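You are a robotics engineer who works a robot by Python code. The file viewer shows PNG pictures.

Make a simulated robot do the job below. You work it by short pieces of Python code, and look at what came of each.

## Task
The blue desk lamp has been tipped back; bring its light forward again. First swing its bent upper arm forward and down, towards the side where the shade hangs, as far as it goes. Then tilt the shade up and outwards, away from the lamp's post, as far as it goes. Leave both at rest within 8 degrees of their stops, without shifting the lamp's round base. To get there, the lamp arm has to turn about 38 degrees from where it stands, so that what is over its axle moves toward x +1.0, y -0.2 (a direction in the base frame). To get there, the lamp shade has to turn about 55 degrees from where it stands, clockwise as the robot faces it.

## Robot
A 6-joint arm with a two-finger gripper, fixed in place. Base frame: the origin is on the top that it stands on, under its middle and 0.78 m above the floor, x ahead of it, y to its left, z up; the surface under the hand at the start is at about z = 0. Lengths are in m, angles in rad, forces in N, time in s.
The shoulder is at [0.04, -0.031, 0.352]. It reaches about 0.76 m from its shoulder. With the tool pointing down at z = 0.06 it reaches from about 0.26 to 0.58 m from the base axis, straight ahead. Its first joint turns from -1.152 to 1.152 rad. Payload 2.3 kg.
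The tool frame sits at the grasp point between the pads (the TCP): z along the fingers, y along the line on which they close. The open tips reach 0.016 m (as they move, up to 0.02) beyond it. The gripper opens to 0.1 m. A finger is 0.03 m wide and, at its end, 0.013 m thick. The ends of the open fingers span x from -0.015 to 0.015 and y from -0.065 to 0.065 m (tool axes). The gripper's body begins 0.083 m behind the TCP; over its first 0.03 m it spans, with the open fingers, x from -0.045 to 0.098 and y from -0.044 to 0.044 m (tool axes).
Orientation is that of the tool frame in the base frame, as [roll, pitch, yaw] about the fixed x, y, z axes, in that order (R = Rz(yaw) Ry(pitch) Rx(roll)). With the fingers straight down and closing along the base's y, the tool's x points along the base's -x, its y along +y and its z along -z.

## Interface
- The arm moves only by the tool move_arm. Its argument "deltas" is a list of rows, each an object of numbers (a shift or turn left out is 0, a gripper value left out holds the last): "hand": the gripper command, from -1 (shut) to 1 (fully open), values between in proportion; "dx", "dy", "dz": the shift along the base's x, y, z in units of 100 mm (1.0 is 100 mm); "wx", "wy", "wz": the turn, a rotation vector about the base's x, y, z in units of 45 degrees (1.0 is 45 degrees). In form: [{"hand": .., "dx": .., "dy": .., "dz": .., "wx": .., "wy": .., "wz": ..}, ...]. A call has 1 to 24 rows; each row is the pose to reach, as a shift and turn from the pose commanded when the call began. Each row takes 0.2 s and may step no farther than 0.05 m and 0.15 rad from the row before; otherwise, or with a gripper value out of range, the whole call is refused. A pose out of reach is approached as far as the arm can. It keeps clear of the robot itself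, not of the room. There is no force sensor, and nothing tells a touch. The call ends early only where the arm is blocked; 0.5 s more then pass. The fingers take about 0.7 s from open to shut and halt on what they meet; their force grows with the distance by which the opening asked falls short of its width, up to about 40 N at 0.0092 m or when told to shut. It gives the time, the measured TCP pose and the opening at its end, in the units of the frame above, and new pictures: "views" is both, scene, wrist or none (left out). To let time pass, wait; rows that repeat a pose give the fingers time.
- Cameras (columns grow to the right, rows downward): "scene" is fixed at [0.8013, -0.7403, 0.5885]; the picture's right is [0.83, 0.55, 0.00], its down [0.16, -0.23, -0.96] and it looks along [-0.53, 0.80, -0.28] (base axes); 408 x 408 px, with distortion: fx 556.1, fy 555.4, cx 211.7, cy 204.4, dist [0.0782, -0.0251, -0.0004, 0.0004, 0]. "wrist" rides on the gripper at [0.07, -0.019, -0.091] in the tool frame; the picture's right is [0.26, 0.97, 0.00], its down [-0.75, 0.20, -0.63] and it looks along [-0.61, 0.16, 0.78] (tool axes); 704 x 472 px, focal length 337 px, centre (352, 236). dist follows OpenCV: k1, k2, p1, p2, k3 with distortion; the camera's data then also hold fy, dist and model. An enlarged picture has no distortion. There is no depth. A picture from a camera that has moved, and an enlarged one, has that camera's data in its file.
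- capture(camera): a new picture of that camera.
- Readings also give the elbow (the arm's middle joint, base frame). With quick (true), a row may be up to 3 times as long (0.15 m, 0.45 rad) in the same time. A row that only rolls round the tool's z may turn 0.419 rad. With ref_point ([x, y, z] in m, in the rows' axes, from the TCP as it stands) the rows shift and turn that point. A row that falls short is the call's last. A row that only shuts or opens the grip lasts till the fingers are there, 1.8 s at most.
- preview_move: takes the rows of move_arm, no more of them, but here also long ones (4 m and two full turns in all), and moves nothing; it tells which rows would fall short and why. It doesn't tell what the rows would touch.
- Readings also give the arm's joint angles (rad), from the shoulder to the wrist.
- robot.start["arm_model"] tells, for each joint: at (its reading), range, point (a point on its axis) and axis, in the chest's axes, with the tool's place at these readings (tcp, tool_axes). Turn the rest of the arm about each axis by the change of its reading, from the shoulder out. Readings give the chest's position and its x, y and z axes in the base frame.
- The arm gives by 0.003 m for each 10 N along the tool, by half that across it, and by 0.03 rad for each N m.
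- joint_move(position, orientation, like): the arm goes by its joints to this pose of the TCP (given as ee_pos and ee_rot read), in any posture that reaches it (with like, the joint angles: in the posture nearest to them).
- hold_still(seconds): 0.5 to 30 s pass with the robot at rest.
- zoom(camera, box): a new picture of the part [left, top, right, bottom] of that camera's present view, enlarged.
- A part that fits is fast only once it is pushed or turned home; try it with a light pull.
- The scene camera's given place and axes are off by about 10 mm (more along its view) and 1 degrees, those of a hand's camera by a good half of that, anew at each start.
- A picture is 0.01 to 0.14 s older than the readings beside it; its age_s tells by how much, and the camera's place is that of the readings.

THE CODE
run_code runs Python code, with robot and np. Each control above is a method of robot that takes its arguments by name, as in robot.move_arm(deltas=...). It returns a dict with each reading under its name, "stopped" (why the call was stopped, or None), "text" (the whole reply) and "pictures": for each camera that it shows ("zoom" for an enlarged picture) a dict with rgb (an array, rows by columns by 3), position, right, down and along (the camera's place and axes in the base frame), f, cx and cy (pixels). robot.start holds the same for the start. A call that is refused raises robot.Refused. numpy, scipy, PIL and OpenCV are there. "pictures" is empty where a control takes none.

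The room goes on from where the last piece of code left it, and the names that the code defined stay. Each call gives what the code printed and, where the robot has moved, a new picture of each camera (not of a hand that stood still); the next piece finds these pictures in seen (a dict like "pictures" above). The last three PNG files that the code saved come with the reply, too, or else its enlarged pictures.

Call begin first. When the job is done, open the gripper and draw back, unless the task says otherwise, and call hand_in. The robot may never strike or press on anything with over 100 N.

Request:
begin()

```text
The code runs in /workdir/runs/start0.
t: 0.0
ee_pos: [0.2615, -0.2037, 0.4781]
ee_rot: [-3.138, -0.003, -3.142]
gripper_width: 0.0999
joint angles: [0.656, 0.051, 0.0, 1.447, -0.003, 1.642, -0.656]
elbow: [0.0722, -0.0567, 0.6462]
chest position: [-0.0008, 0.0006, 0.3516]
chest axes: [[1.0, 0.0, 0.0], [0.0, 1.0, 0.0], [0.0, 0.0, 1.0]]
at 0 s; pictures: scene, wrist
```

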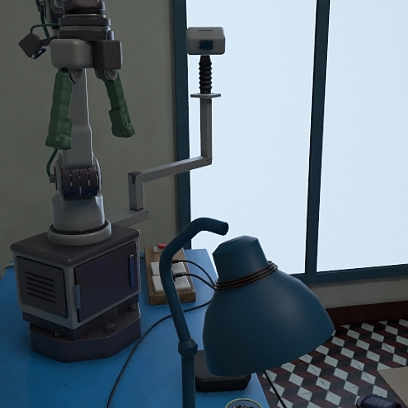

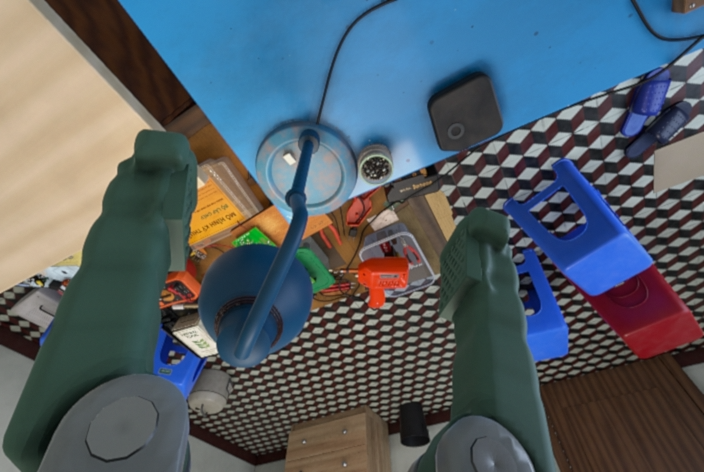

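```python
print({k:v for k,v in robot.start.items() if k!='pictures'})
for k,p in robot.start['pictures'].items():
    print(k,{a:b for a,b in p.items() if a!='rgb'})
z=robot.zoom(camera='scene',box=[140,195,353,408])
print({a:b for a,b in z['pictures']['zoom'].items() if a!='rgb'}, z['pictures']['zoom']['rgb'].shape)
z2=robot.zoom(camera='wrist',box=[160,100,440,380])
```

```text
{'stopped': None, 'text': 't: 0.0\nee_pos: [0.2615, -0.2037, 0.4781]\nee_rot: [-3.138, -0.003, -3.142]\ngripper_width: 0.0999\njoint angles: [0.656, 0.051, 0.0, 1.447, -0.003, 1.642, -0.656]\nelbow: [0.0722, -0.0567, 0.6462]\nchest position: [-0.0008, 0.0006, 0.3516]\nchest axes: [[1.0, 0.0, 0.0], [0.0, 1.0, 0.0], [0.0, 0.0, 1.0]]', 't': 0.0, 'ee_pos': [0.2615, -0.2037, 0.4781], 'ee_rot': [-3.138, -0.003, -3.142], 'gripper_width': 0.0999, 'joint angles': [0.656, 0.051, 0.0, 1.447, -0.003, 1.642, -0.656], 'elbow': [0.0722, -0.0567, 0.6462], 'chest position': [-0.0008, 0.0006, 0.3516], 'chest axes': [[1.0, 0.0, 0.0], [0.0, 1.0, 0.0], [0.0, 0.0, 1.0]], 'arm_model': {'at': [0.65659, 0.05061, 0.0, 1.4474, -0.00297, 1.64235, -0.65624], 'range': [[-1.11701, 1.11701], [-1.46608, 2.05949], [0.0, 0.0], [0.03491, 2.56563], [-2.86234, 2.86234], [-2.00713, 2.00713], [-3.00197, 3.00197]], 'point': [[0.0, 0.0, -0.112], [0.0396, -0.0305, 0.0], [0.0432, -0.0333, 0.089], [0.0721, -0.0556, 0.2953], [0.132, -0.1018, 0.327], [0.2626, -0.2024, 0.339], [0.2625, -0.2026, 0.276]], 'axis': [[0.0, 0.0, -1.0], [0.6104, 0.7921, 0.0], [0.0, 0.0, 0.0], [0.6104, 0.7921, 0.0], [0.79, -0.6088, 0.0728], [0.6106, 0.7919, -0.003], [-0.0009, -0.0031, -1.0]], 'slides': [False, False, False, False, False, False, False], 'tcp': [0.2624, -0.203, 0.126], 'tool_axes': [[-1.0, 0.0006, 0.0009], [0.0006, 1.0, -0.0031], [-0.0009, -0.0031, -1.0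]]}}
scene {'position': array([ 0.8013, -0.7403,  0.5885]), 'right': array([0.8328, 0.5536, 0.    ]), 'down': array([ 0.1554, -0.2338, -0.9598]), 'along': array([-0.5314,  0.7993, -0.2807]), 'f': 556.1, 'cx': 211.7, 'cy': 204.4, 'fy': 555.4, 'dist': array([ 0.0782, -0.0251, -0.0004,  0.0004,  0.    ]), 'model': 'radial', 'age_s': 0.043}
wrist {'position': array([ 0.1917, -0.223 ,  0.5687]), 'right': array([-0.2585,  0.966 , -0.0027]), 'down': array([0.7506, 0.2027, 0.6289]), 'along': array([ 0.6081,  0.1605, -0.7775]), 'f': 337.3, 'cx': 352.0, 'cy': 236.0, 'age_s': 0.039}
{'position': array([ 0.8013, -0.7403,  0.5885]), 'right': array([0.8328, 0.5536, 0.    ]), 'down': array([ 0.1554, -0.2338, -0.9598]), 'along': array([-0.5314,  0.7993, -0.2807]), 'f': 1069.5, 'cx': 137.6, 'cy': 18.8, 'age_s': 0.043} (408, 408, 3)
at 0 s; pictures: 002_zoom.png, 003_zoom.png
```

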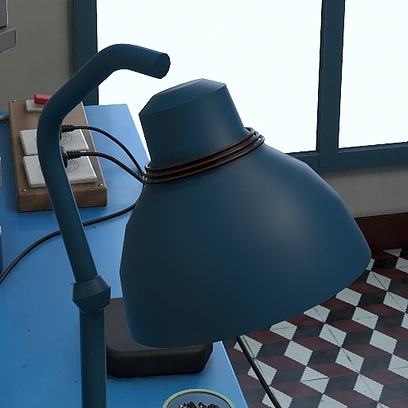

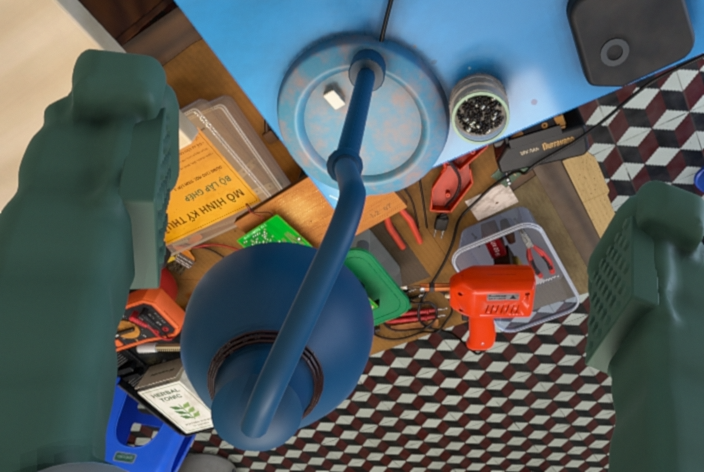

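```python
import cv2
from PIL import Image, ImageDraw
from scipy.spatial.transform import Rotation as Rot
np.set_printoptions(precision=4,suppress=True)
def ray(p,u,v):
    if 'dist' in p and p['dist'] is not None:
        K=np.array([[p['f'],0,p['cx']],[0,p.get('fy',p['f']),p['cy']],[0,0,1]])
        x,y=cv2.undistortPoints(np.array([[[u,v]]],float),K,np.array(p['dist']))[0,0]
    else:
        x,y=(u-p['cx'])/p['f'],(v-p['cy'])/p['f']
    d=x*np.array(p['right'])+y*np.array(p['down'])+np.array(p['along'])
    return np.array(p['position']),d/np.linalg.norm(d)
def proj(p,X):
    X=np.atleast_2d(X)-p['position']
    c=np.stack([X@p['right'],X@p['down'],X@p['along']],1)
    x,y=c[:,0]/c[:,2],c[:,1]/c[:,2]
    if 'dist' in p and p['dist'] is not None:
        k1,k2,p1,p2,k3=p['dist'];r2=x*x+y*y;s=1+k1*r2+k2*r2**2+k3*r2**3
        x,y=x*s+2*p1*x*y+p2*(r2+2*x*x),y*s+p1*(r2+2*y*y)+2*p2*x*y
    return np.stack([x*p['f']+p['cx'],y*p.get('fy',p['f'])+p['cy']],1)
def tri(*obs):
    A=np.zeros((3,3));b=np.zeros(3);rs=[]
    for p,u,v in obs:
        o,d=ray(p,u,v);M=np.eye(3)-np.outer(d,d);A+=M;b+=M@o;rs.append((o,M))
    X=np.linalg.solve(A,b)
    return X,[round(float(np.linalg.norm(M@(X-o))),4) for o,M in rs]
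def onz(p,u,v,z):
    o,d=ray(p,u,v);return o+d*(z-o[2])/d[2]
S0=z['pictures']['zoom'];W0=z2['pictures']['zoom']
print('knuckle',tri((S0,91,293),(W0,344,165)))
print('tip',tri((S0,160,65),(W0,255,428)))
print('bend',tri((S0,48,135),(W0,350,195)))
print('base center',onz(W0,363,113,0.015),onz(W0,279,113,0.015),onz(W0,449,113,0.015),onz(W0,363,32,0.015),onz(W0,363,195,0.015))
print('post foot',onz(W0,367,68,0.03))
print('jar',tri((S0,198,412),(W0,480,112)))
```

```text
knuckle (array([ 0.4276, -0.2336,  0.2155]), [0.0002, 0.0002])
tip (array([ 0.4917, -0.2497,  0.3924]), [0.0014, 0.0014])
bend (array([ 0.3831, -0.2228,  0.3129]), [0.0022, 0.0022])
base center [ 0.4909 -0.2299  0.015 ] [ 0.5144 -0.3172  0.015 ] [ 0.4669 -0.1406  0.015 ] [ 0.4045 -0.2453  0.015 ] [ 0.5977 -0.2108  0.015 ]
post foot [ 0.4331 -0.2346  0.03  ]
jar (array([ 0.4402, -0.115 ,  0.0541]), [0.0024, 0.0024])
at 0 s; pictures: none, as the robot has not moved
```

```python
state={'pos':np.array(robot.start['ee_pos']),'R':Rot.from_euler('xyz',robot.start['ee_rot']),'hand':1.0}
cmd={'pos':state['pos'].copy(),'R':state['R']}
def upd(r):
    state['pos']=np.array(r['ee_pos']);state['R']=Rot.from_euler('xyz',r['ee_rot']);state['q']=r['joint angles'];state['w']=r['gripper_width']
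def row(p,R,hand=None):
    d=(np.array(p)-cmd['pos'])/0.1;w=(R*cmd['R'].inv()).as_rotvec()/(np.pi/4)
    r=dict(dx=float(d[0]),dy=float(d[1]),dz=float(d[2]),wx=float(w[0]),wy=float(w[1]),wz=float(w[2]))
    if hand is not None:r['hand']=float(hand)
    return r
def interp(p0,R0,p1,R1,ds=0.03,da=0.1):
    rv=(R1*R0.inv()).as_rotvec()
    n=int(max(1,np.ceil(np.linalg.norm(p1-p0)/ds),np.ceil(np.linalg.norm(rv)/da)))
    return [(p0+(p1-p0)*i/n,Rot.from_rotvec(rv*i/n)*R0) for i in range(1,n+1)]
def follow(poses,hand=None,views='none',verbose=True):
    r=None
    for i in range(0,len(poses),24):
        ch=poses[i:i+24]
        r=robot.move_arm(deltas=[row(p,R,hand) for p,R in ch],views=views if i+24>=len(poses) else 'none')
        upd(r)
        cmd['pos']=np.array(ch[-1][0]);cmd['R']=ch[-1][1]
        e=state['pos']-cmd['pos'];er=(state['R']*cmd['R'].inv()).as_rotvec()
        if r['stopped'] or np.linalg.norm(e)>0.01:
            print('STOP/short',r['text']);cmd['pos']=state['pos'].copy();cmd['R']=state['R'];break
    if verbose:print('t',r['t'],'pos',state['pos'],'err',e,'rerr',er,'w',state['w'],'q',state['q'])
    return r
def goto(p,R,hand=None,ds=0.03,da=0.1,views='none'):
    return follow(interp(cmd['pos'],cmd['R'],np.array(p,float),R,ds,da),hand,views)
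def prev(p,R):
    ps=interp(cmd['pos'],cmd['R'],np.array(p,float),R,0.05,0.14)
    if len(ps)>24: ps=[ps[int(i)] for i in np.linspace(0,len(ps)-1,24)]
    print(robot.preview_move(deltas=[row(a,b) for a,b in ps])['text'])
Rdown=Rot.from_matrix(np.diag([-1,1,-1.]))
def ori(yaw,tilt=0,side=0):
    # yaw (deg) of look direction; tilt>0: fingers swing forward (toward look direction)
    return Rot.from_euler('z',yaw,degrees=True)*Rot.from_euler('y',-tilt,degrees=True)*Rot.from_euler('x',side,degrees=True)*Rdown
prev([0.42,0.0,0.46],ori(-90,15))
```

```text
every row is in reach
at 0 s; pictures: scene, wrist
```

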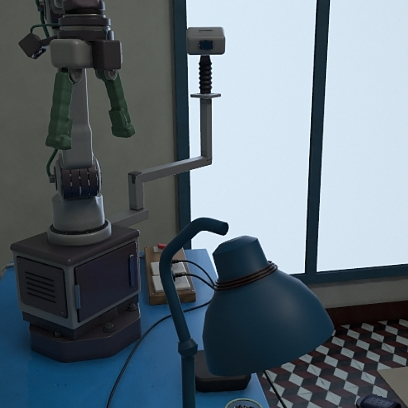

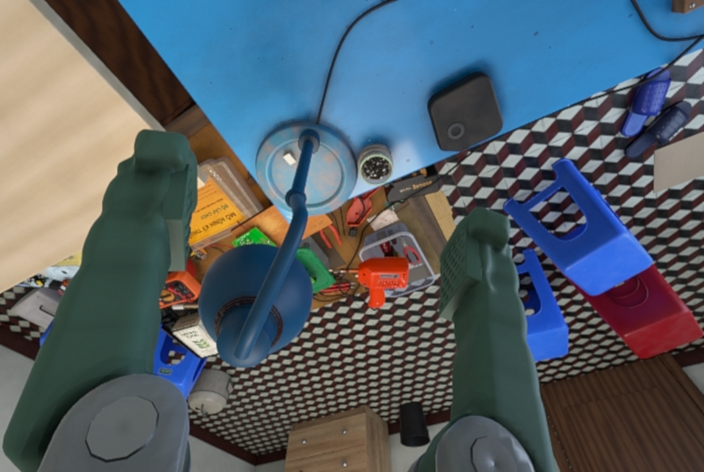

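```python
views={'S0':robot.start['pictures']['scene'],'W0':robot.start['pictures']['wrist']}
goto([0.30,-0.05,0.48],ori(-45,0))
r=goto([0.46,-0.02,0.42],ori(-105,10),views='both')
views['W1']=r['pictures']['wrist']
print({a:b for a,b in views['W1'].items() if a!='rgb'})
```

```text
t 2.0 pos [ 0.3017 -0.048   0.4809] err [0.0017 0.002  0.0009] rerr [-0.0082 -0.0003  0.0018] w 0.0999 q [0.152, -0.038, 0.0, 1.536, -0.007, 1.642, 0.634]
t 4.7 pos [ 0.4613 -0.0198  0.4195] err [ 0.0013  0.0002 -0.0005] rerr [-0.0042  0.0016 -0.0051] w 0.0999 q [-0.038, 0.562, 0.0, 0.949, -0.173, 1.682, 1.861]
{'position': array([0.4634, 0.0671, 0.4977]), 'right': array([ 0.9989, -0.0101, -0.0445]), 'down': array([ 0.0269, -0.657 ,  0.7535]), 'along': array([-0.0369, -0.7539, -0.656 ]), 'f': 337.3, 'cx': 352.0, 'cy': 236.0, 'age_s': 0.027}
at 5 s; pictures: scene, wrist
```

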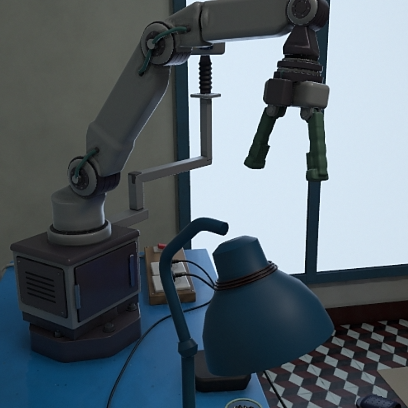

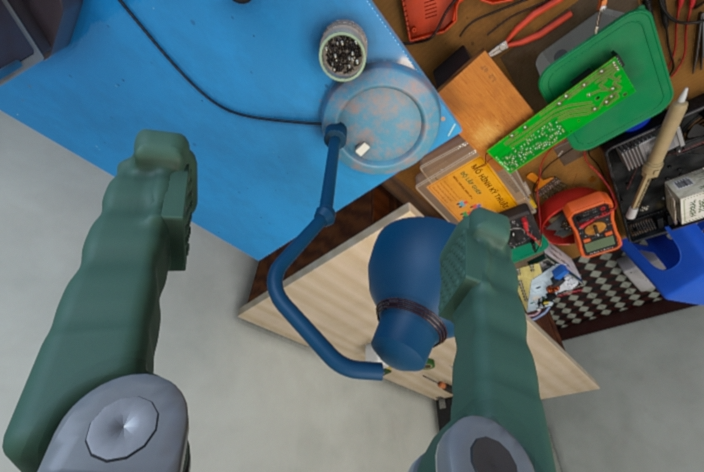

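```python
zz=robot.zoom(camera='wrist',box=[220,40,520,400]);views['W1z']=zz['pictures']['zoom']
prev([0.52,-0.02,0.30],ori(-105,35))
r=goto([0.52,-0.02,0.30],ori(-105,35),views='both')
views['W2']=r['pictures']['wrist']
print({a:b for a,b in views['W2'].items() if a!='rgb'})
```

```text
every row is in reach
t 6.3 pos [ 0.5211 -0.0181  0.2997] err [ 0.0011  0.0019 -0.0003] rerr [-0.0003  0.0031 -0.0001] w 0.0999 q [-0.18, 1.03, 0.0, 0.681, -0.552, 1.703, 2.012]
{'position': array([0.5309, 0.0911, 0.334 ]), 'right': array([ 0.9872, -0.047 , -0.1522]), 'down': array([ 0.132 , -0.2949,  0.9463]), 'along': array([-0.0894, -0.9544, -0.285 ]), 'f': 337.3, 'cx': 352.0, 'cy': 236.0, 'age_s': 0.026}
at 6 s; pictures: scene, wrist, 009_zoom.png
```

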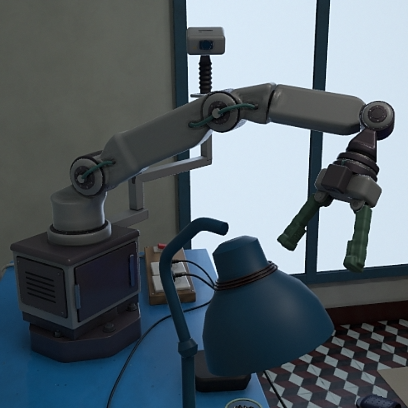

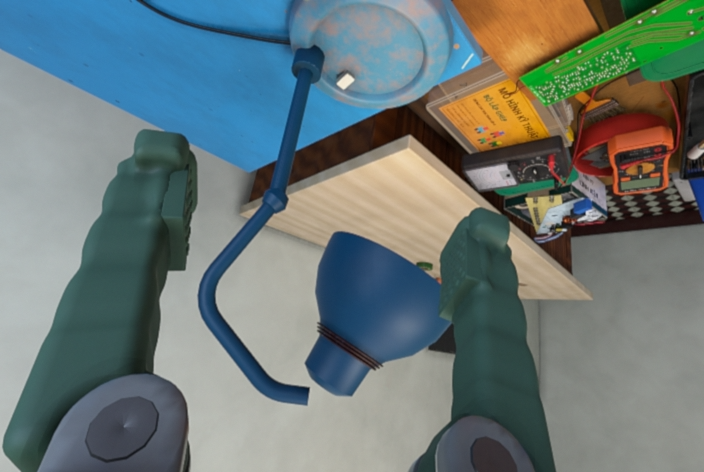

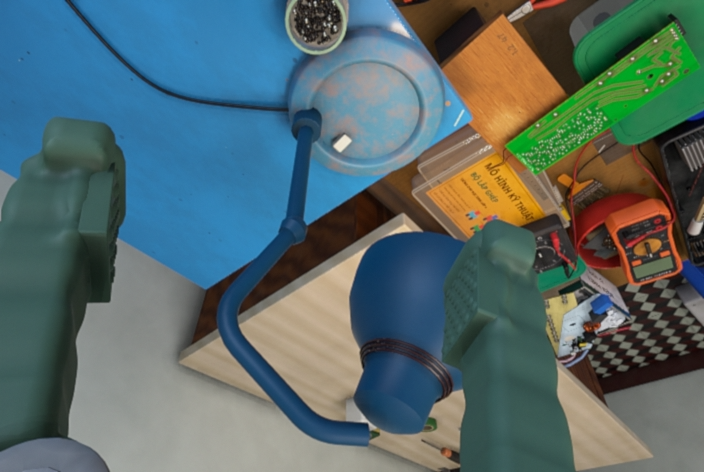

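```python
def save(p,name,scale=1,pts=None,flip=False):
    im=Image.fromarray(np.array(p['rgb']).astype(np.uint8))
    if scale!=1: im=im.resize((int(im.width*scale),int(im.height*scale)),Image.LANCZOS)
    if pts is not None:
        d=ImageDraw.Draw(im)
        for P,c in pts:
            for u,v in proj(p,P):
                u=(u+.5)*scale-.5;v=(v+.5)*scale-.5
                d.ellipse([u-1,v-1,u+1,v+1],fill=c)
    if flip: im=im.rotate(180)
    im.save(name)
zz=robot.zoom(camera='wrist',box=[180,170,480,420]);views['W2z']=zz['pictures']['zoom']
r=goto([0.575,-0.02,0.29],ori(-108,38),views='both')
views['W3']=r['pictures']['wrist']
zz=robot.zoom(camera='wrist',box=[160,170,460,420]);views['W3z']=zz['pictures']['zoom']
```

```text
STOP/short t: 7.0
ee_pos: [0.5363, -0.0184, 0.2986]
ee_rot: [3.14, 0.628, 1.294]
gripper_width: 0.0999
joint angles: [-0.178, 1.213, 0.0, 0.305, -0.588, 1.873, 1.916]
elbow: [0.3324, 0.0609, 0.4334]
out of reach, approached as far as the arm can: row 1 (row 1: the arm is stretched; short by 0.013 m and 0.017 rad)
joints allow a turn about the tool's z of: [1.047, -4.887]
chest position: [-0.0008, 0.0006, 0.3516]
chest axes: [[1.0, 0.0, 0.0], [0.0, 1.0, 0.0], [0.0, 0.0, 1.0]]
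t 7.0 pos [ 0.5363 -0.0184  0.2986] err [-0.0387  0.0016  0.0086] rerr [ 0.0333 -0.0115  0.0383] w 0.0999 q [-0.178, 1.213, 0.0, 0.305, -0.588, 1.873, 1.916]
at 7 s; pictures: scene, wrist, 013_zoom.png, 015_zoom.png
```

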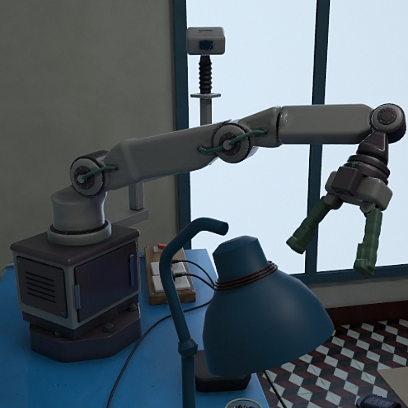

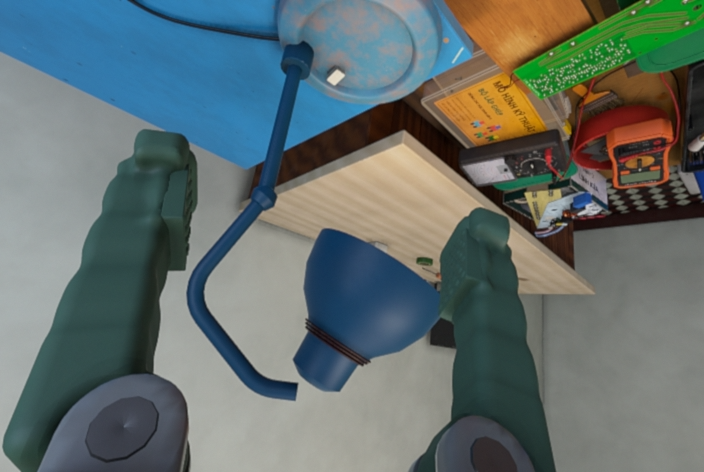

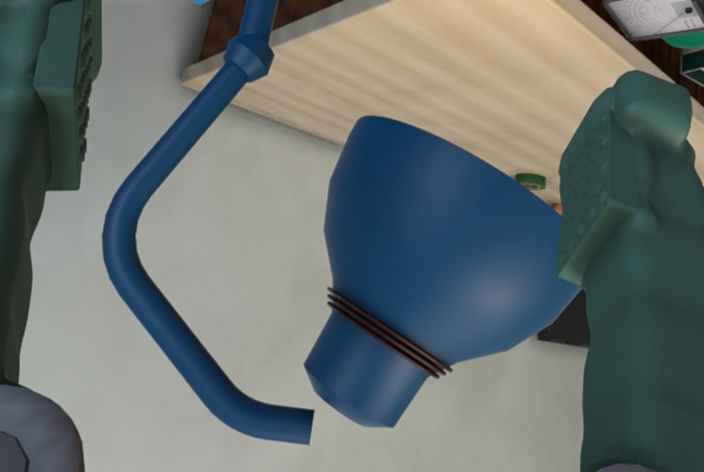

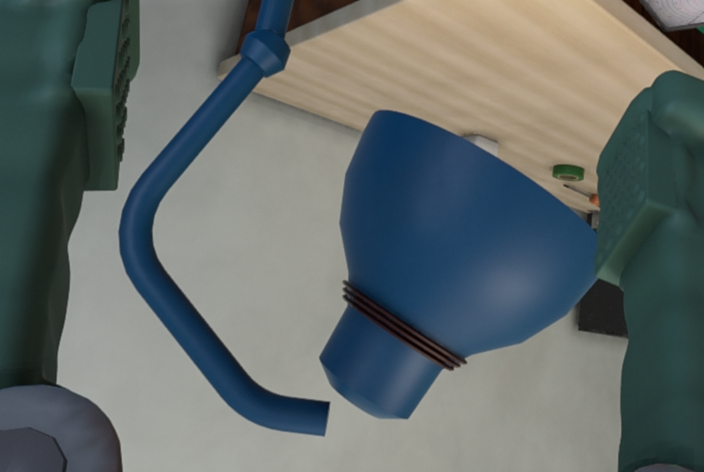

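```python
W1z,W2z,W3z=views['W1z'],views['W2z'],views['W3z']
print('knuckle',tri((W0,344,165),(W1z,293,230),(W2z,249,57),(W3z,265,53)))
print('knuckle+S',tri((S0,91,293),(W0,344,165),(W1z,293,230),(W2z,249,57),(W3z,265,53)))
print('tip',tri((W0,255,428),(W1z,368,434),(W2z,312,427),(W3z,327,419)))
print('tip+S',tri((S0,162,66),(W0,255,428),(W1z,368,434),(W2z,312,427),(W3z,327,419)))
print('foot',tri((W0,367,68),(W1z,307,123),(views['W2'],307,66),(views['W3'],296,62)))
print('switch',tri((W0,334,97),(W1z,342,143),(views['W2'],345,81),(views['W3'],336,76)))
for n in ['W1z','W2z','W3z']: save(views[n],n+'.png',2)
```

```text
knuckle (array([ 0.4183, -0.228 ,  0.2131]), [0.0105, 0.0049, 0.0024, 0.0033])
knuckle+S (array([ 0.4193, -0.2277,  0.2124]), [0.0038, 0.0103, 0.0053, 0.0028, 0.0037])
tip (array([ 0.4839, -0.247 ,  0.3917]), [0.0058, 0.0044, 0.0008, 0.0012])
tip+S (array([ 0.4852, -0.2457,  0.3909]), [0.0043, 0.0064, 0.0039, 0.0016, 0.0022])
foot (array([ 0.4187, -0.2267,  0.0399]), [0.0118, 0.0066, 0.002, 0.0036])
switch (array([ 0.4609, -0.2555,  0.032 ]), [0.0111, 0.0052, 0.0024, 0.0042])
at 7 s; pictures: W1z.png, W2z.png, W3z.png
```

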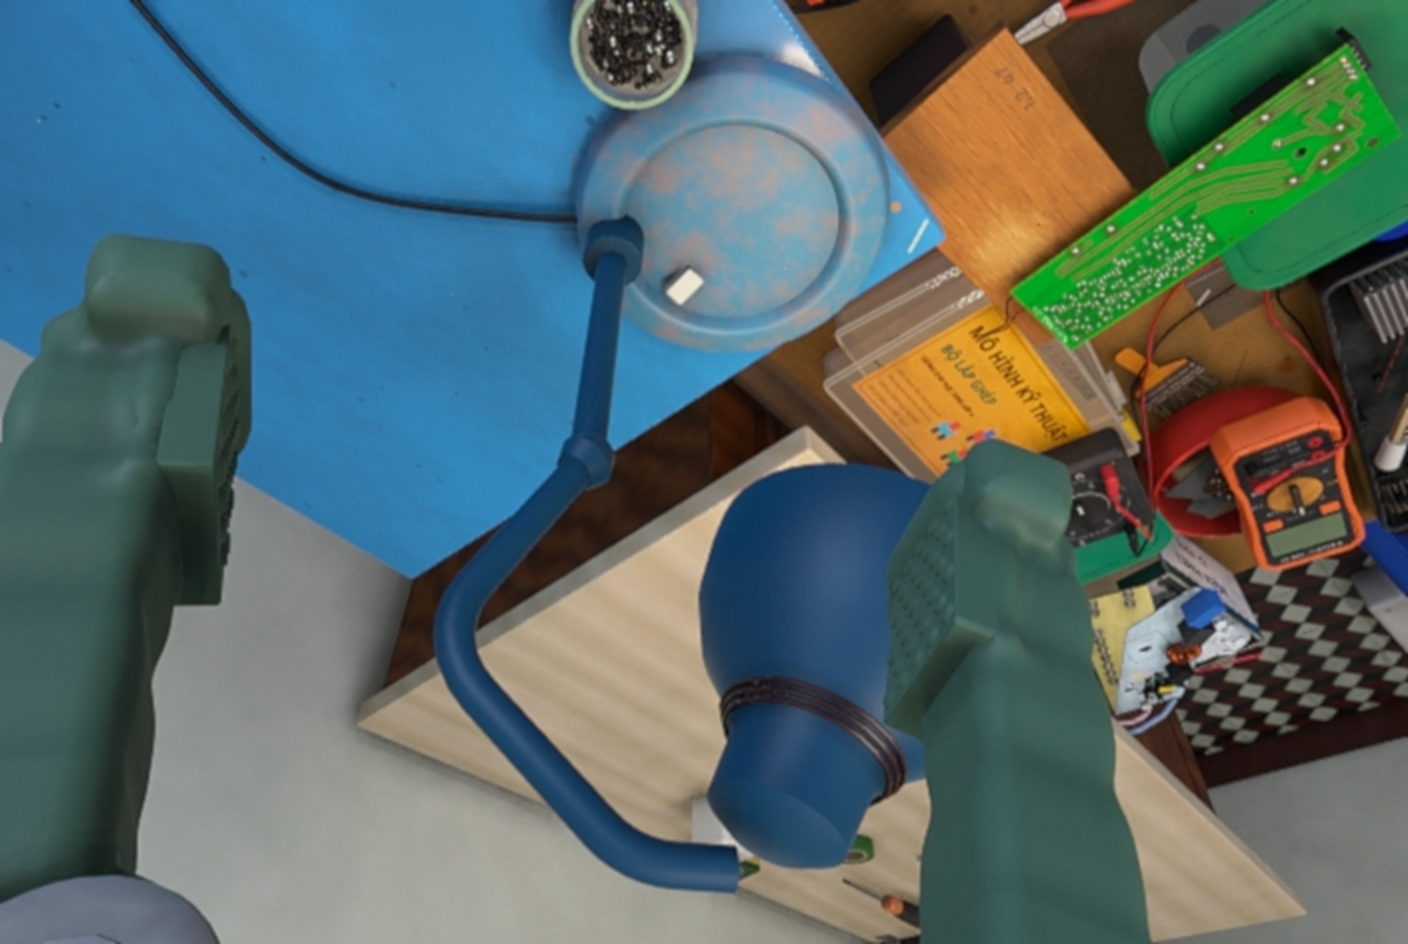

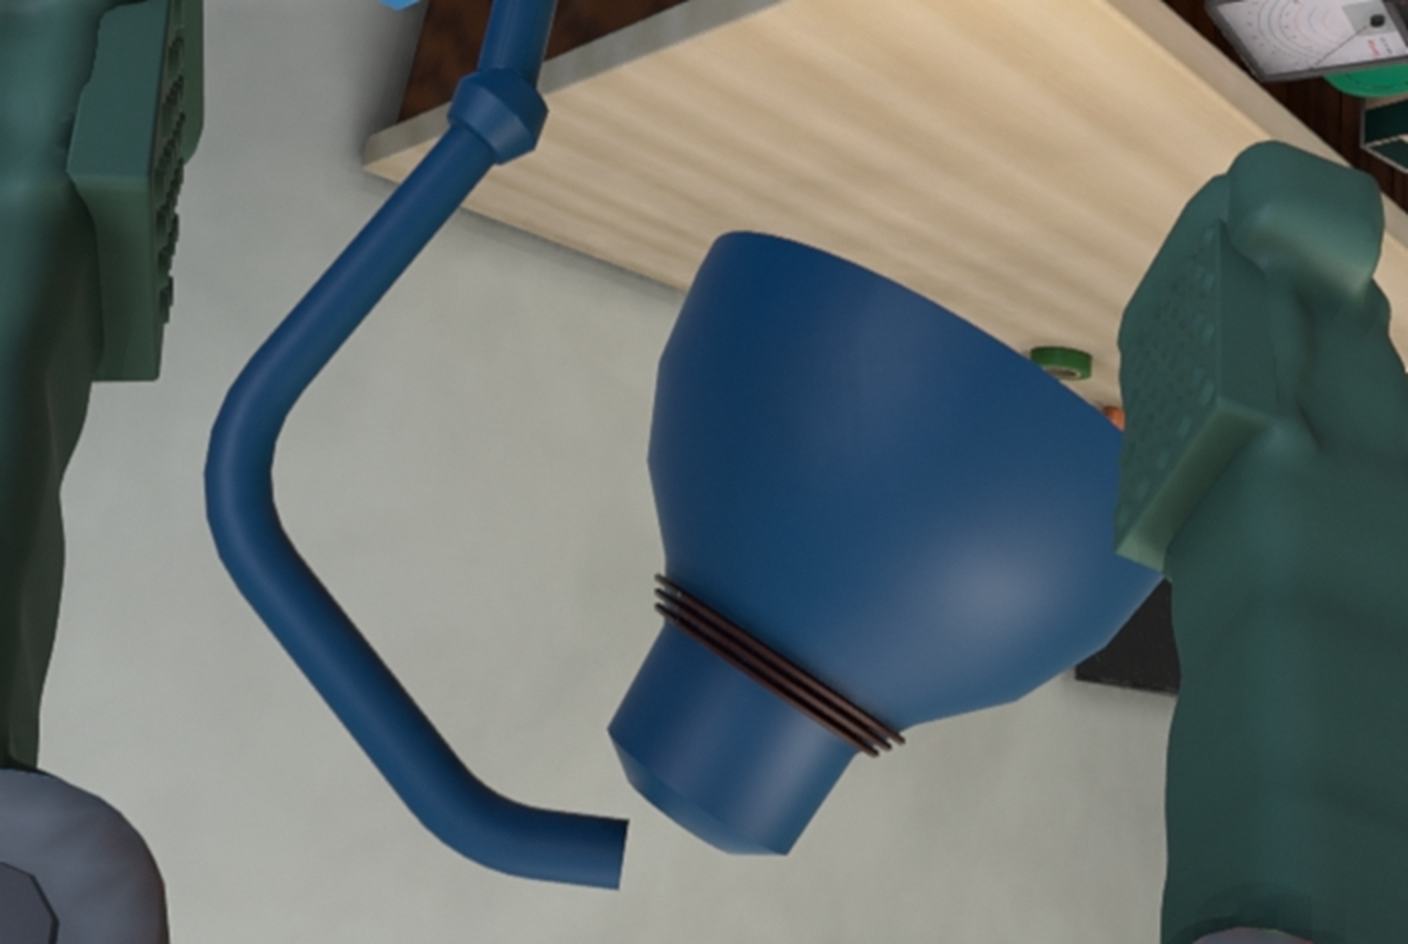

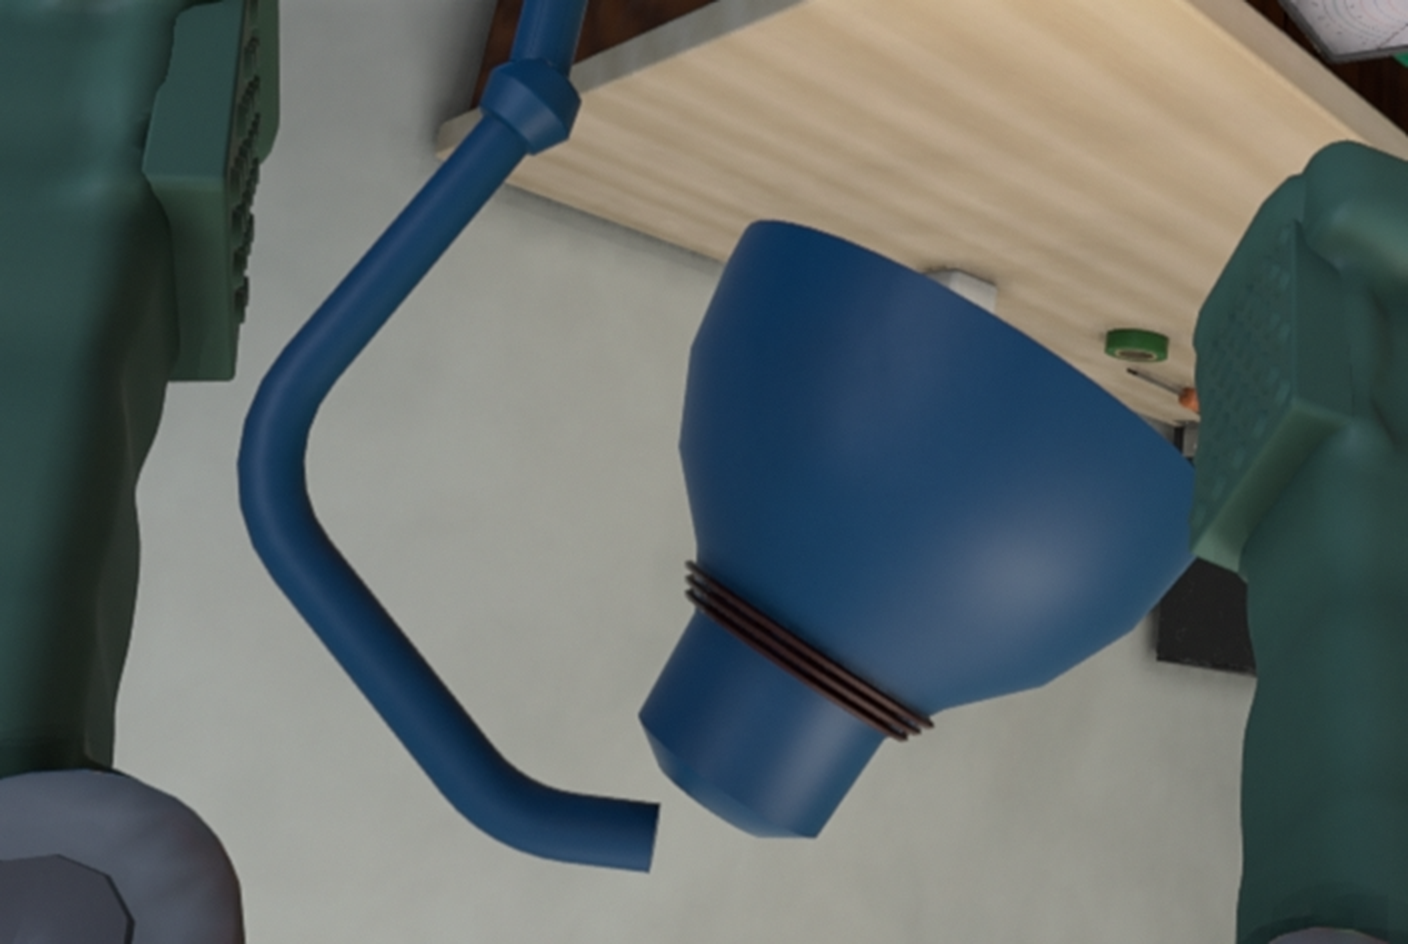

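```python
cal=[views['W0'],views['W1'],views['W2'],views['W3']]
for p,R in [([0.47,-0.02,0.36],ori(-90,10)),([0.44,-0.03,0.42],ori(-70,0)),([0.38,-0.06,0.47],ori(-45,0)),([0.38,-0.12,0.48],ori(-20,-12)),([0.34,-0.22,0.48],ori(10,-10)),([0.32,-0.32,0.47],ori(35,-5)),([0.32,-0.38,0.44],ori(55,5))]:
    r=goto(p,R,views='wrist');cal.append(r['pictures']['wrist'])
ims=[np.array(c['rgb']) for c in cal[4:10]]
Image.fromarray(np.vstack([np.hstack(ims[0:2]),np.hstack(ims[2:4]),np.hstack(ims[4:6])]).astype(np.uint8)).save('cal.png')
```

```text
t 8.9 pos [ 0.4672 -0.0206  0.3588] err [-0.0028 -0.0006 -0.0012] rerr [ 0.0035 -0.0006 -0.0017] w 0.0999 q [-0.033, 0.539, 0.0, 1.243, -0.173, 1.368, 1.642]
t 10.2 pos [ 0.4382 -0.0307  0.4191] err [-0.0018 -0.0007 -0.0009] rerr [-0.0017 -0.0012  0.0051] w 0.0999 q [0.07, 0.421, 0.0, 1.176, -0.002, 1.543, 1.147]
t 11.8 pos [ 0.3779 -0.0624  0.4658] err [-0.0021 -0.0024 -0.0042] rerr [-0.0017 -0.0025 -0.0012] w 0.0999 q [0.162, 0.229, 0.0, 1.262, -0.002, 1.648, 0.623]
t 13.3 pos [ 0.3769 -0.121   0.4769] err [-0.0031 -0.001  -0.0031] rerr [-0.0043 -0.0042 -0.002 ] w 0.0999 q [0.312, 0.473, 0.0, 0.869, 0.005, 2.004, 0.04]
t 15.0 pos [ 0.3399 -0.2193  0.4773] err [-0.0001  0.0007 -0.0027] rerr [-0.0039  0.0018  0.0017] w 0.0999 q [0.515, 0.447, 0.0, 0.901, -0.12, 1.929, -0.726]
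t 16.5 pos [ 0.3195 -0.3227  0.4672] err [-0.0005 -0.0027 -0.0028] rerr [-0.0022  0.0042  0.0037] w 0.0999 q [0.747, 0.56, 0.0, 0.74, -0.093, 1.861, -1.388]
t 17.6 pos [ 0.3202 -0.3809  0.437 ] err [ 0.0002 -0.0009 -0.003 ] rerr [-0.0031 -0.0022  0.0034] w 0.0999 q [0.908, 0.833, 0.0, 0.346, 0.091, 1.983, -1.836]
at 18 s; pictures: scene, wrist, cal.png
```

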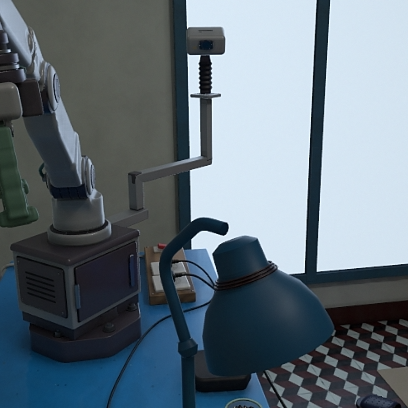

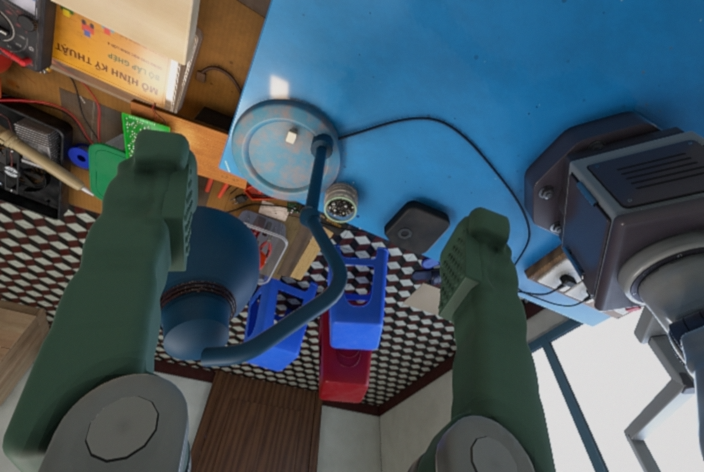

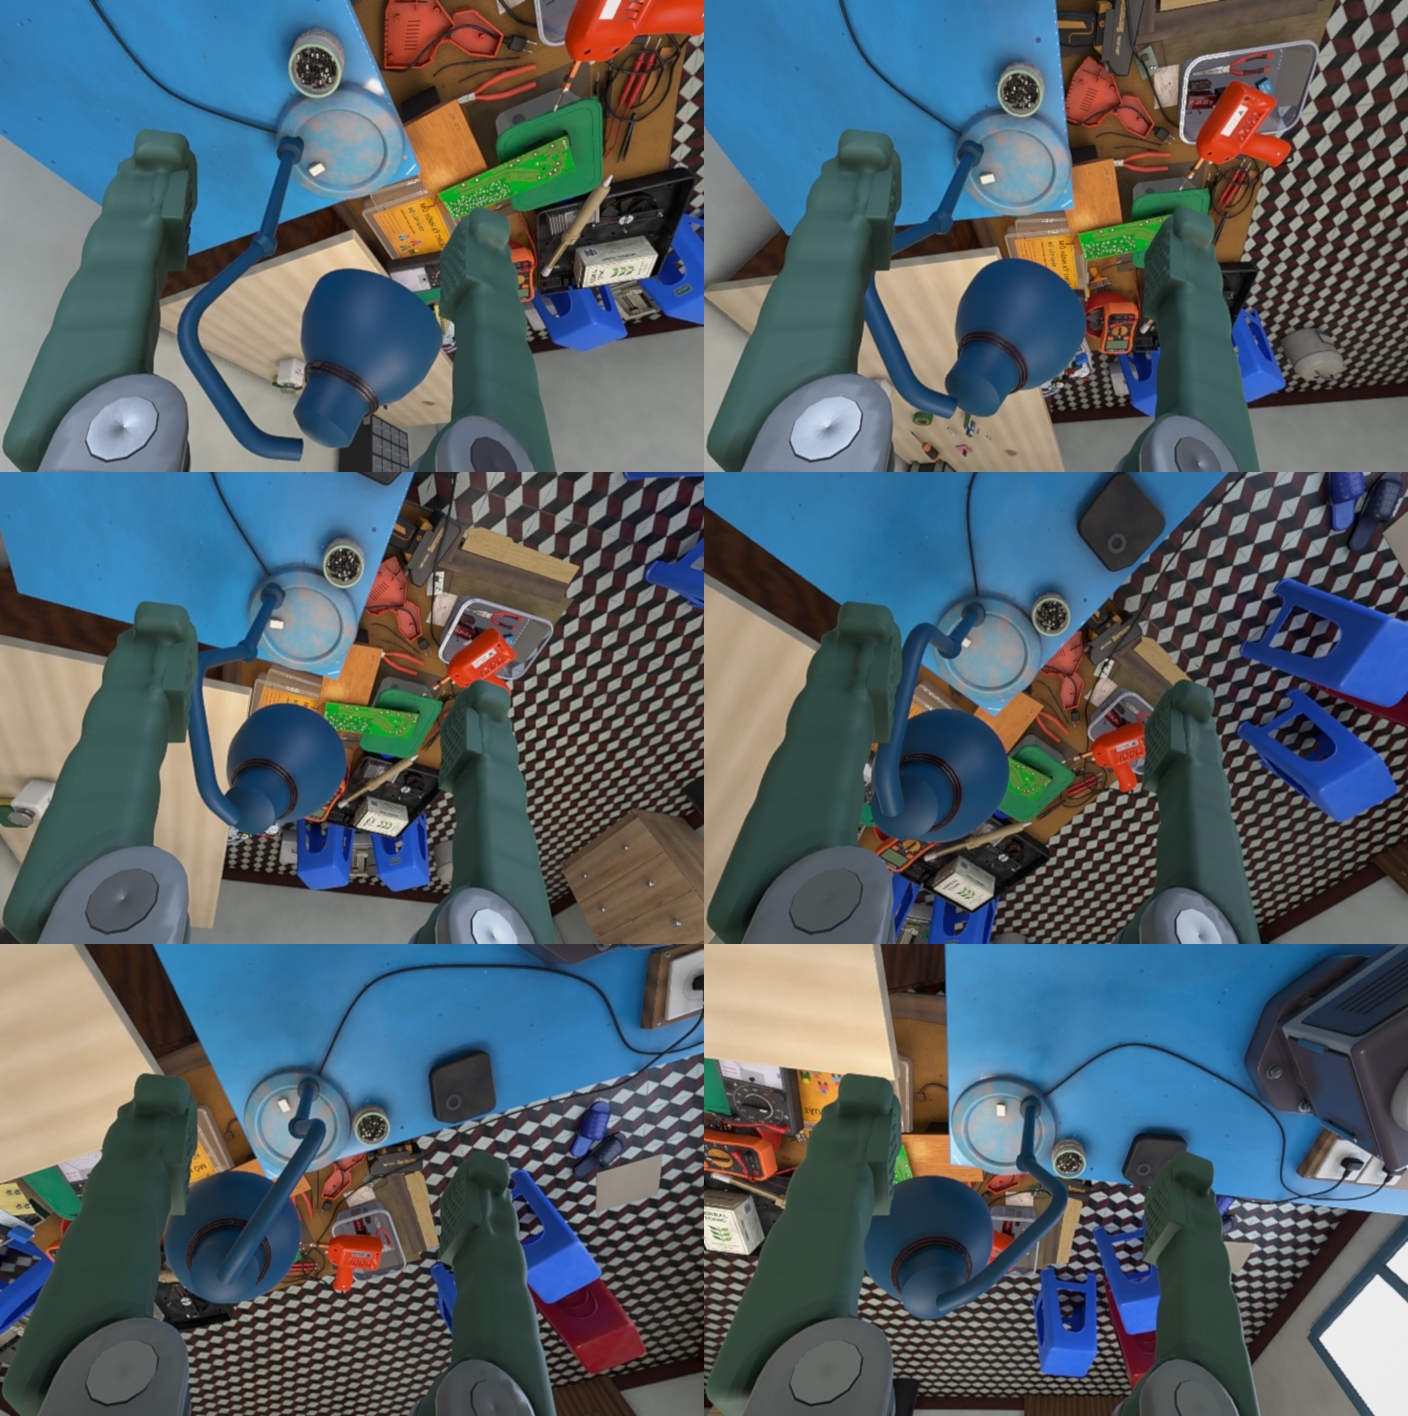

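```python
from scipy.optimize import least_squares
import itertools,time
sift=cv2.SIFT_create(3000,contrastThreshold=0.02)
mask=np.full((472,704),255,np.uint8)
cv2.fillPoly(mask,[np.array([[125,120],[205,125],[205,280],[170,280],[170,370],[198,400],[198,472],[0,472],[0,420],[80,230]])],0)
cv2.fillPoly(mask,[np.array([[465,200],[520,205],[535,320],[562,472],[402,472],[445,410],[445,330],[432,320],[432,250]])],0)
def feats(c):
    g=cv2.cvtColor(np.array(c['rgb']).astype(np.uint8),cv2.COLOR_RGB2GRAY)
    g=cv2.resize(g,None,fx=2,fy=2,interpolation=cv2.INTER_CUBIC)
    k,d=sift.detectAndCompute(g,cv2.resize(mask,None,fx=2,fy=2))
    return (np.array([a.pt for a in k])+.5)/2-.5-0.125,d
F=[feats(c) for c in cal]
def Rc(c): return np.stack([c['right'],c['down'],c['along']],1)
def corr(c,x):
    R=Rc(c);R2=R@Rot.from_rotvec(x[:3]).as_matrix()
    o=dict(c);o['position']=np.array(c['position'])+R@x[3:6];o['right'],o['down'],o['along']=R2.T
    return o
def dirs(c,uv):
    d=np.c_[(uv[:,0]-c['cx'])/c['f'],(uv[:,1]-c['cy'])/c['f'],np.ones(len(uv))]@Rc(c).T
    return d/np.linalg.norm(d,axis=1)[:,None]
def epi(a,b,ua,ub):
    da,db=dirs(a,ua),dirs(b,ub);t=b['position']-a['position'];t=t/np.linalg.norm(t)
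    na,nb=np.cross(t,da),np.cross(t,db)
    return np.sum(na*db,1)/np.sqrt(np.sum(na**2,1)+np.sum(nb**2,1))*337
bf=cv2.BFMatcher();M=[]
for i,j in itertools.combinations(range(len(cal)),2):
    m=[a for a,b in bf.knnMatch(F[i][1],F[j][1],k=2) if a.distance<0.7*b.distance]
    if len(m)<12: continue
    ua=F[i][0][[a.queryIdx for a in m]];ub=F[j][0][[a.trainIdx for a in m]]
    ok=np.abs(epi(cal[i],cal[j],ua,ub))<10
    if ok.sum()>=12: M.append((i,j,ua[ok],ub[ok]))
print([(i,j,len(a)) for i,j,a,b in M])
def res(x):
    cs=[corr(c,x) for c in cal]
    return np.concatenate([epi(cs[i],cs[j],a,b)*min(1,np.sqrt(60/len(a))) for i,j,a,b in M]+[x[:3]/0.01*0.5,x[3:6]/0.005*0.5])
s=least_squares(res,np.zeros(6),loss='soft_l1',f_scale=0.5,x_scale=0.01)
s=least_squares(res,s.x,loss='cauchy',f_scale=0.5,x_scale=0.01)
print(s.x,np.median(np.abs(res(np.zeros(6)))),np.median(np.abs(res(s.x))))
HE=s.x
C=lambda c:corr(c,HE)
print('knuckle',tri((C(W0),344,165),(C(W1z),293,230),(C(W2z),249,57),(C(W3z),265,53),(C(cal[10]),310,215)))
print('tip',tri((C(W0),255,428),(C(W1z),368,434),(C(W2z),312,427),(C(W3z),327,419)))
print('foot',tri((C(W0),367,68),(C(W1z),307,123),(C(views['W2']),307,66),(C(views['W3']),296,62)))
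print('switch',tri((C(W0),334,97),(C(W1z),342,143),(C(views['W2']),345,81),(C(views['W3']),336,76),(C(cal[10]),291,137)))
```

```text
[(0, 1, 13), (0, 5, 17), (0, 6, 42), (0, 7, 127), (0, 8, 199), (0, 9, 68), (0, 10, 36), (1, 2, 124), (1, 3, 117), (1, 4, 309), (1, 5, 151), (1, 6, 66), (1, 7, 23), (2, 3, 709), (2, 4, 84), (2, 5, 23), (3, 4, 81), (3, 5, 29), (4, 5, 136), (4, 6, 87), (4, 7, 34), (4, 9, 12), (5, 6, 214), (5, 7, 46), (5, 8, 13), (6, 7, 203), (6, 8, 26), (6, 9, 13), (7, 8, 135), (7, 9, 45), (7, 10, 13), (8, 9, 88), (8, 10, 34), (9, 10, 120)]
[ 0.0069  0.0099 -0.0014  0.0068  0.001  -0.0048] 0.5733920026606238 0.18178886330893385
knuckle (array([ 0.4259, -0.2244,  0.2092]), [0.0005, 0.0008, 0.0006, 0.0003, 0.0005])
tip (array([ 0.4936, -0.2407,  0.3895]), [0.0013, 0.0007, 0.0006, 0.0004])
foot (array([ 0.4253, -0.2236,  0.0325]), [0.001, 0.003, 0.0022, 0.0005])
switch (array([ 0.4689, -0.251 ,  0.0258]), [0.0014, 0.0007, 0.0012, 0.0016, 0.0014])
at 18 s; pictures: none, as the robot has not moved
```

```python
K=np.array([0.4259,-0.2244,0.2092])
def setplane(psi):
    global e1,ax,PSI
    PSI=psi;e1=np.array([np.cos(np.radians(psi)),np.sin(np.radians(psi)),0]);ax=np.cross([0,0,1],e1)
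setplane(-13.0)
def P3(s,h,l=0): return K+s*e1+h*np.array([0,0,1.])+l*ax
def onplane(c,u,v,l=0):
    o,d=ray(c,u,v);X=o+d*((K+l*ax-o)@ax)/(d@ax);return np.array([(X-K)@e1,X[2]-K[2]])
c=C(W3z)
h=lambda u,v:onplane(c,(u+.5)/2-.5,(v+.5)/2-.5)
tube_px=[(531,105),(500,142),(400,262),(300,380),(272,465),(288,535),(380,660),(480,785),(555,825),(654,838)]
tube=np.array([h(*p) for p in tube_px]);print('tube',tube)
print('tube dia',np.linalg.norm(h(660,804)-h(649,872)))
L=[(660,770),(639,716),(697,610),(686,580),(697,548),(679,446),(691,350),(750,225)]
Rr=[(760,836),(817,837),(886,740),(920,732),(945,708),(1042,686),(1135,628),(1225,515)]
Lp=np.array([h(*p) for p in L]);Rp=np.array([h(*p) for p in Rr])
for a,b in zip(Lp,Rp): print(a,b,'mid',(a+b)/2,'dia',np.linalg.norm(a-b),'ang',np.degrees(np.arctan2(*(b-a)[::-1])))
for i in [0,7,8]:
    save(C(cal[i]),f'o{i}.png',2,[(np.array([P3(*t) for t in tube]),'red'),(np.array([P3(*t) for t in (Lp+Rp)/2]),'yellow')])
```

```text
tube [[-0.0002 -0.0005]
 [-0.0059  0.0118]
 [-0.0235  0.0499]
 [-0.0399  0.0847]
 [-0.0409  0.1066]
 [-0.0328  0.1226]
 [-0.0042  0.1483]
 [ 0.0257  0.1731]
 [ 0.0452  0.1797]
 [ 0.0693  0.1797]]
tube dia 0.01541984371561149
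[0.0678 0.1643] [0.0951 0.1761] mid [0.0814 0.1702] dia 0.02975686733479583 ang 23.533408337985104
[0.0602 0.1525] [0.1093 0.1746] mid [0.0848 0.1636] dia 0.053807848737398044 ang 24.25327551999371
[0.0698 0.1253] [0.1234 0.1498] mid [0.0966 0.1376] dia 0.05891212446631962 ang 24.5465158490808
[0.0656 0.1184] [0.132  0.1467] mid [0.0988 0.1326] dia 0.0721058633970126 ang 23.092685884540703
[0.0669 0.1101] [0.1377 0.14  ] mid [0.1023 0.125 ] dia 0.07686750651676318 ang 22.909546254139045
[0.0574 0.085 ] [0.1631 0.131 ] mid [0.1103 0.108 ] dia 0.11526107068885857 ang 23.513193049623762
[0.0558 0.0591] [0.1874 0.1125] mid [0.1216 0.0858] dia 0.1420408041471821 ang 22.064400335887164
[0.0653 0.0214] [0.211  0.0782] mid [0.1381 0.0498] dia 0.15630596688245507 ang 21.306652070364546
at 18 s; pictures: o0.png, o7.png, o8.png
```

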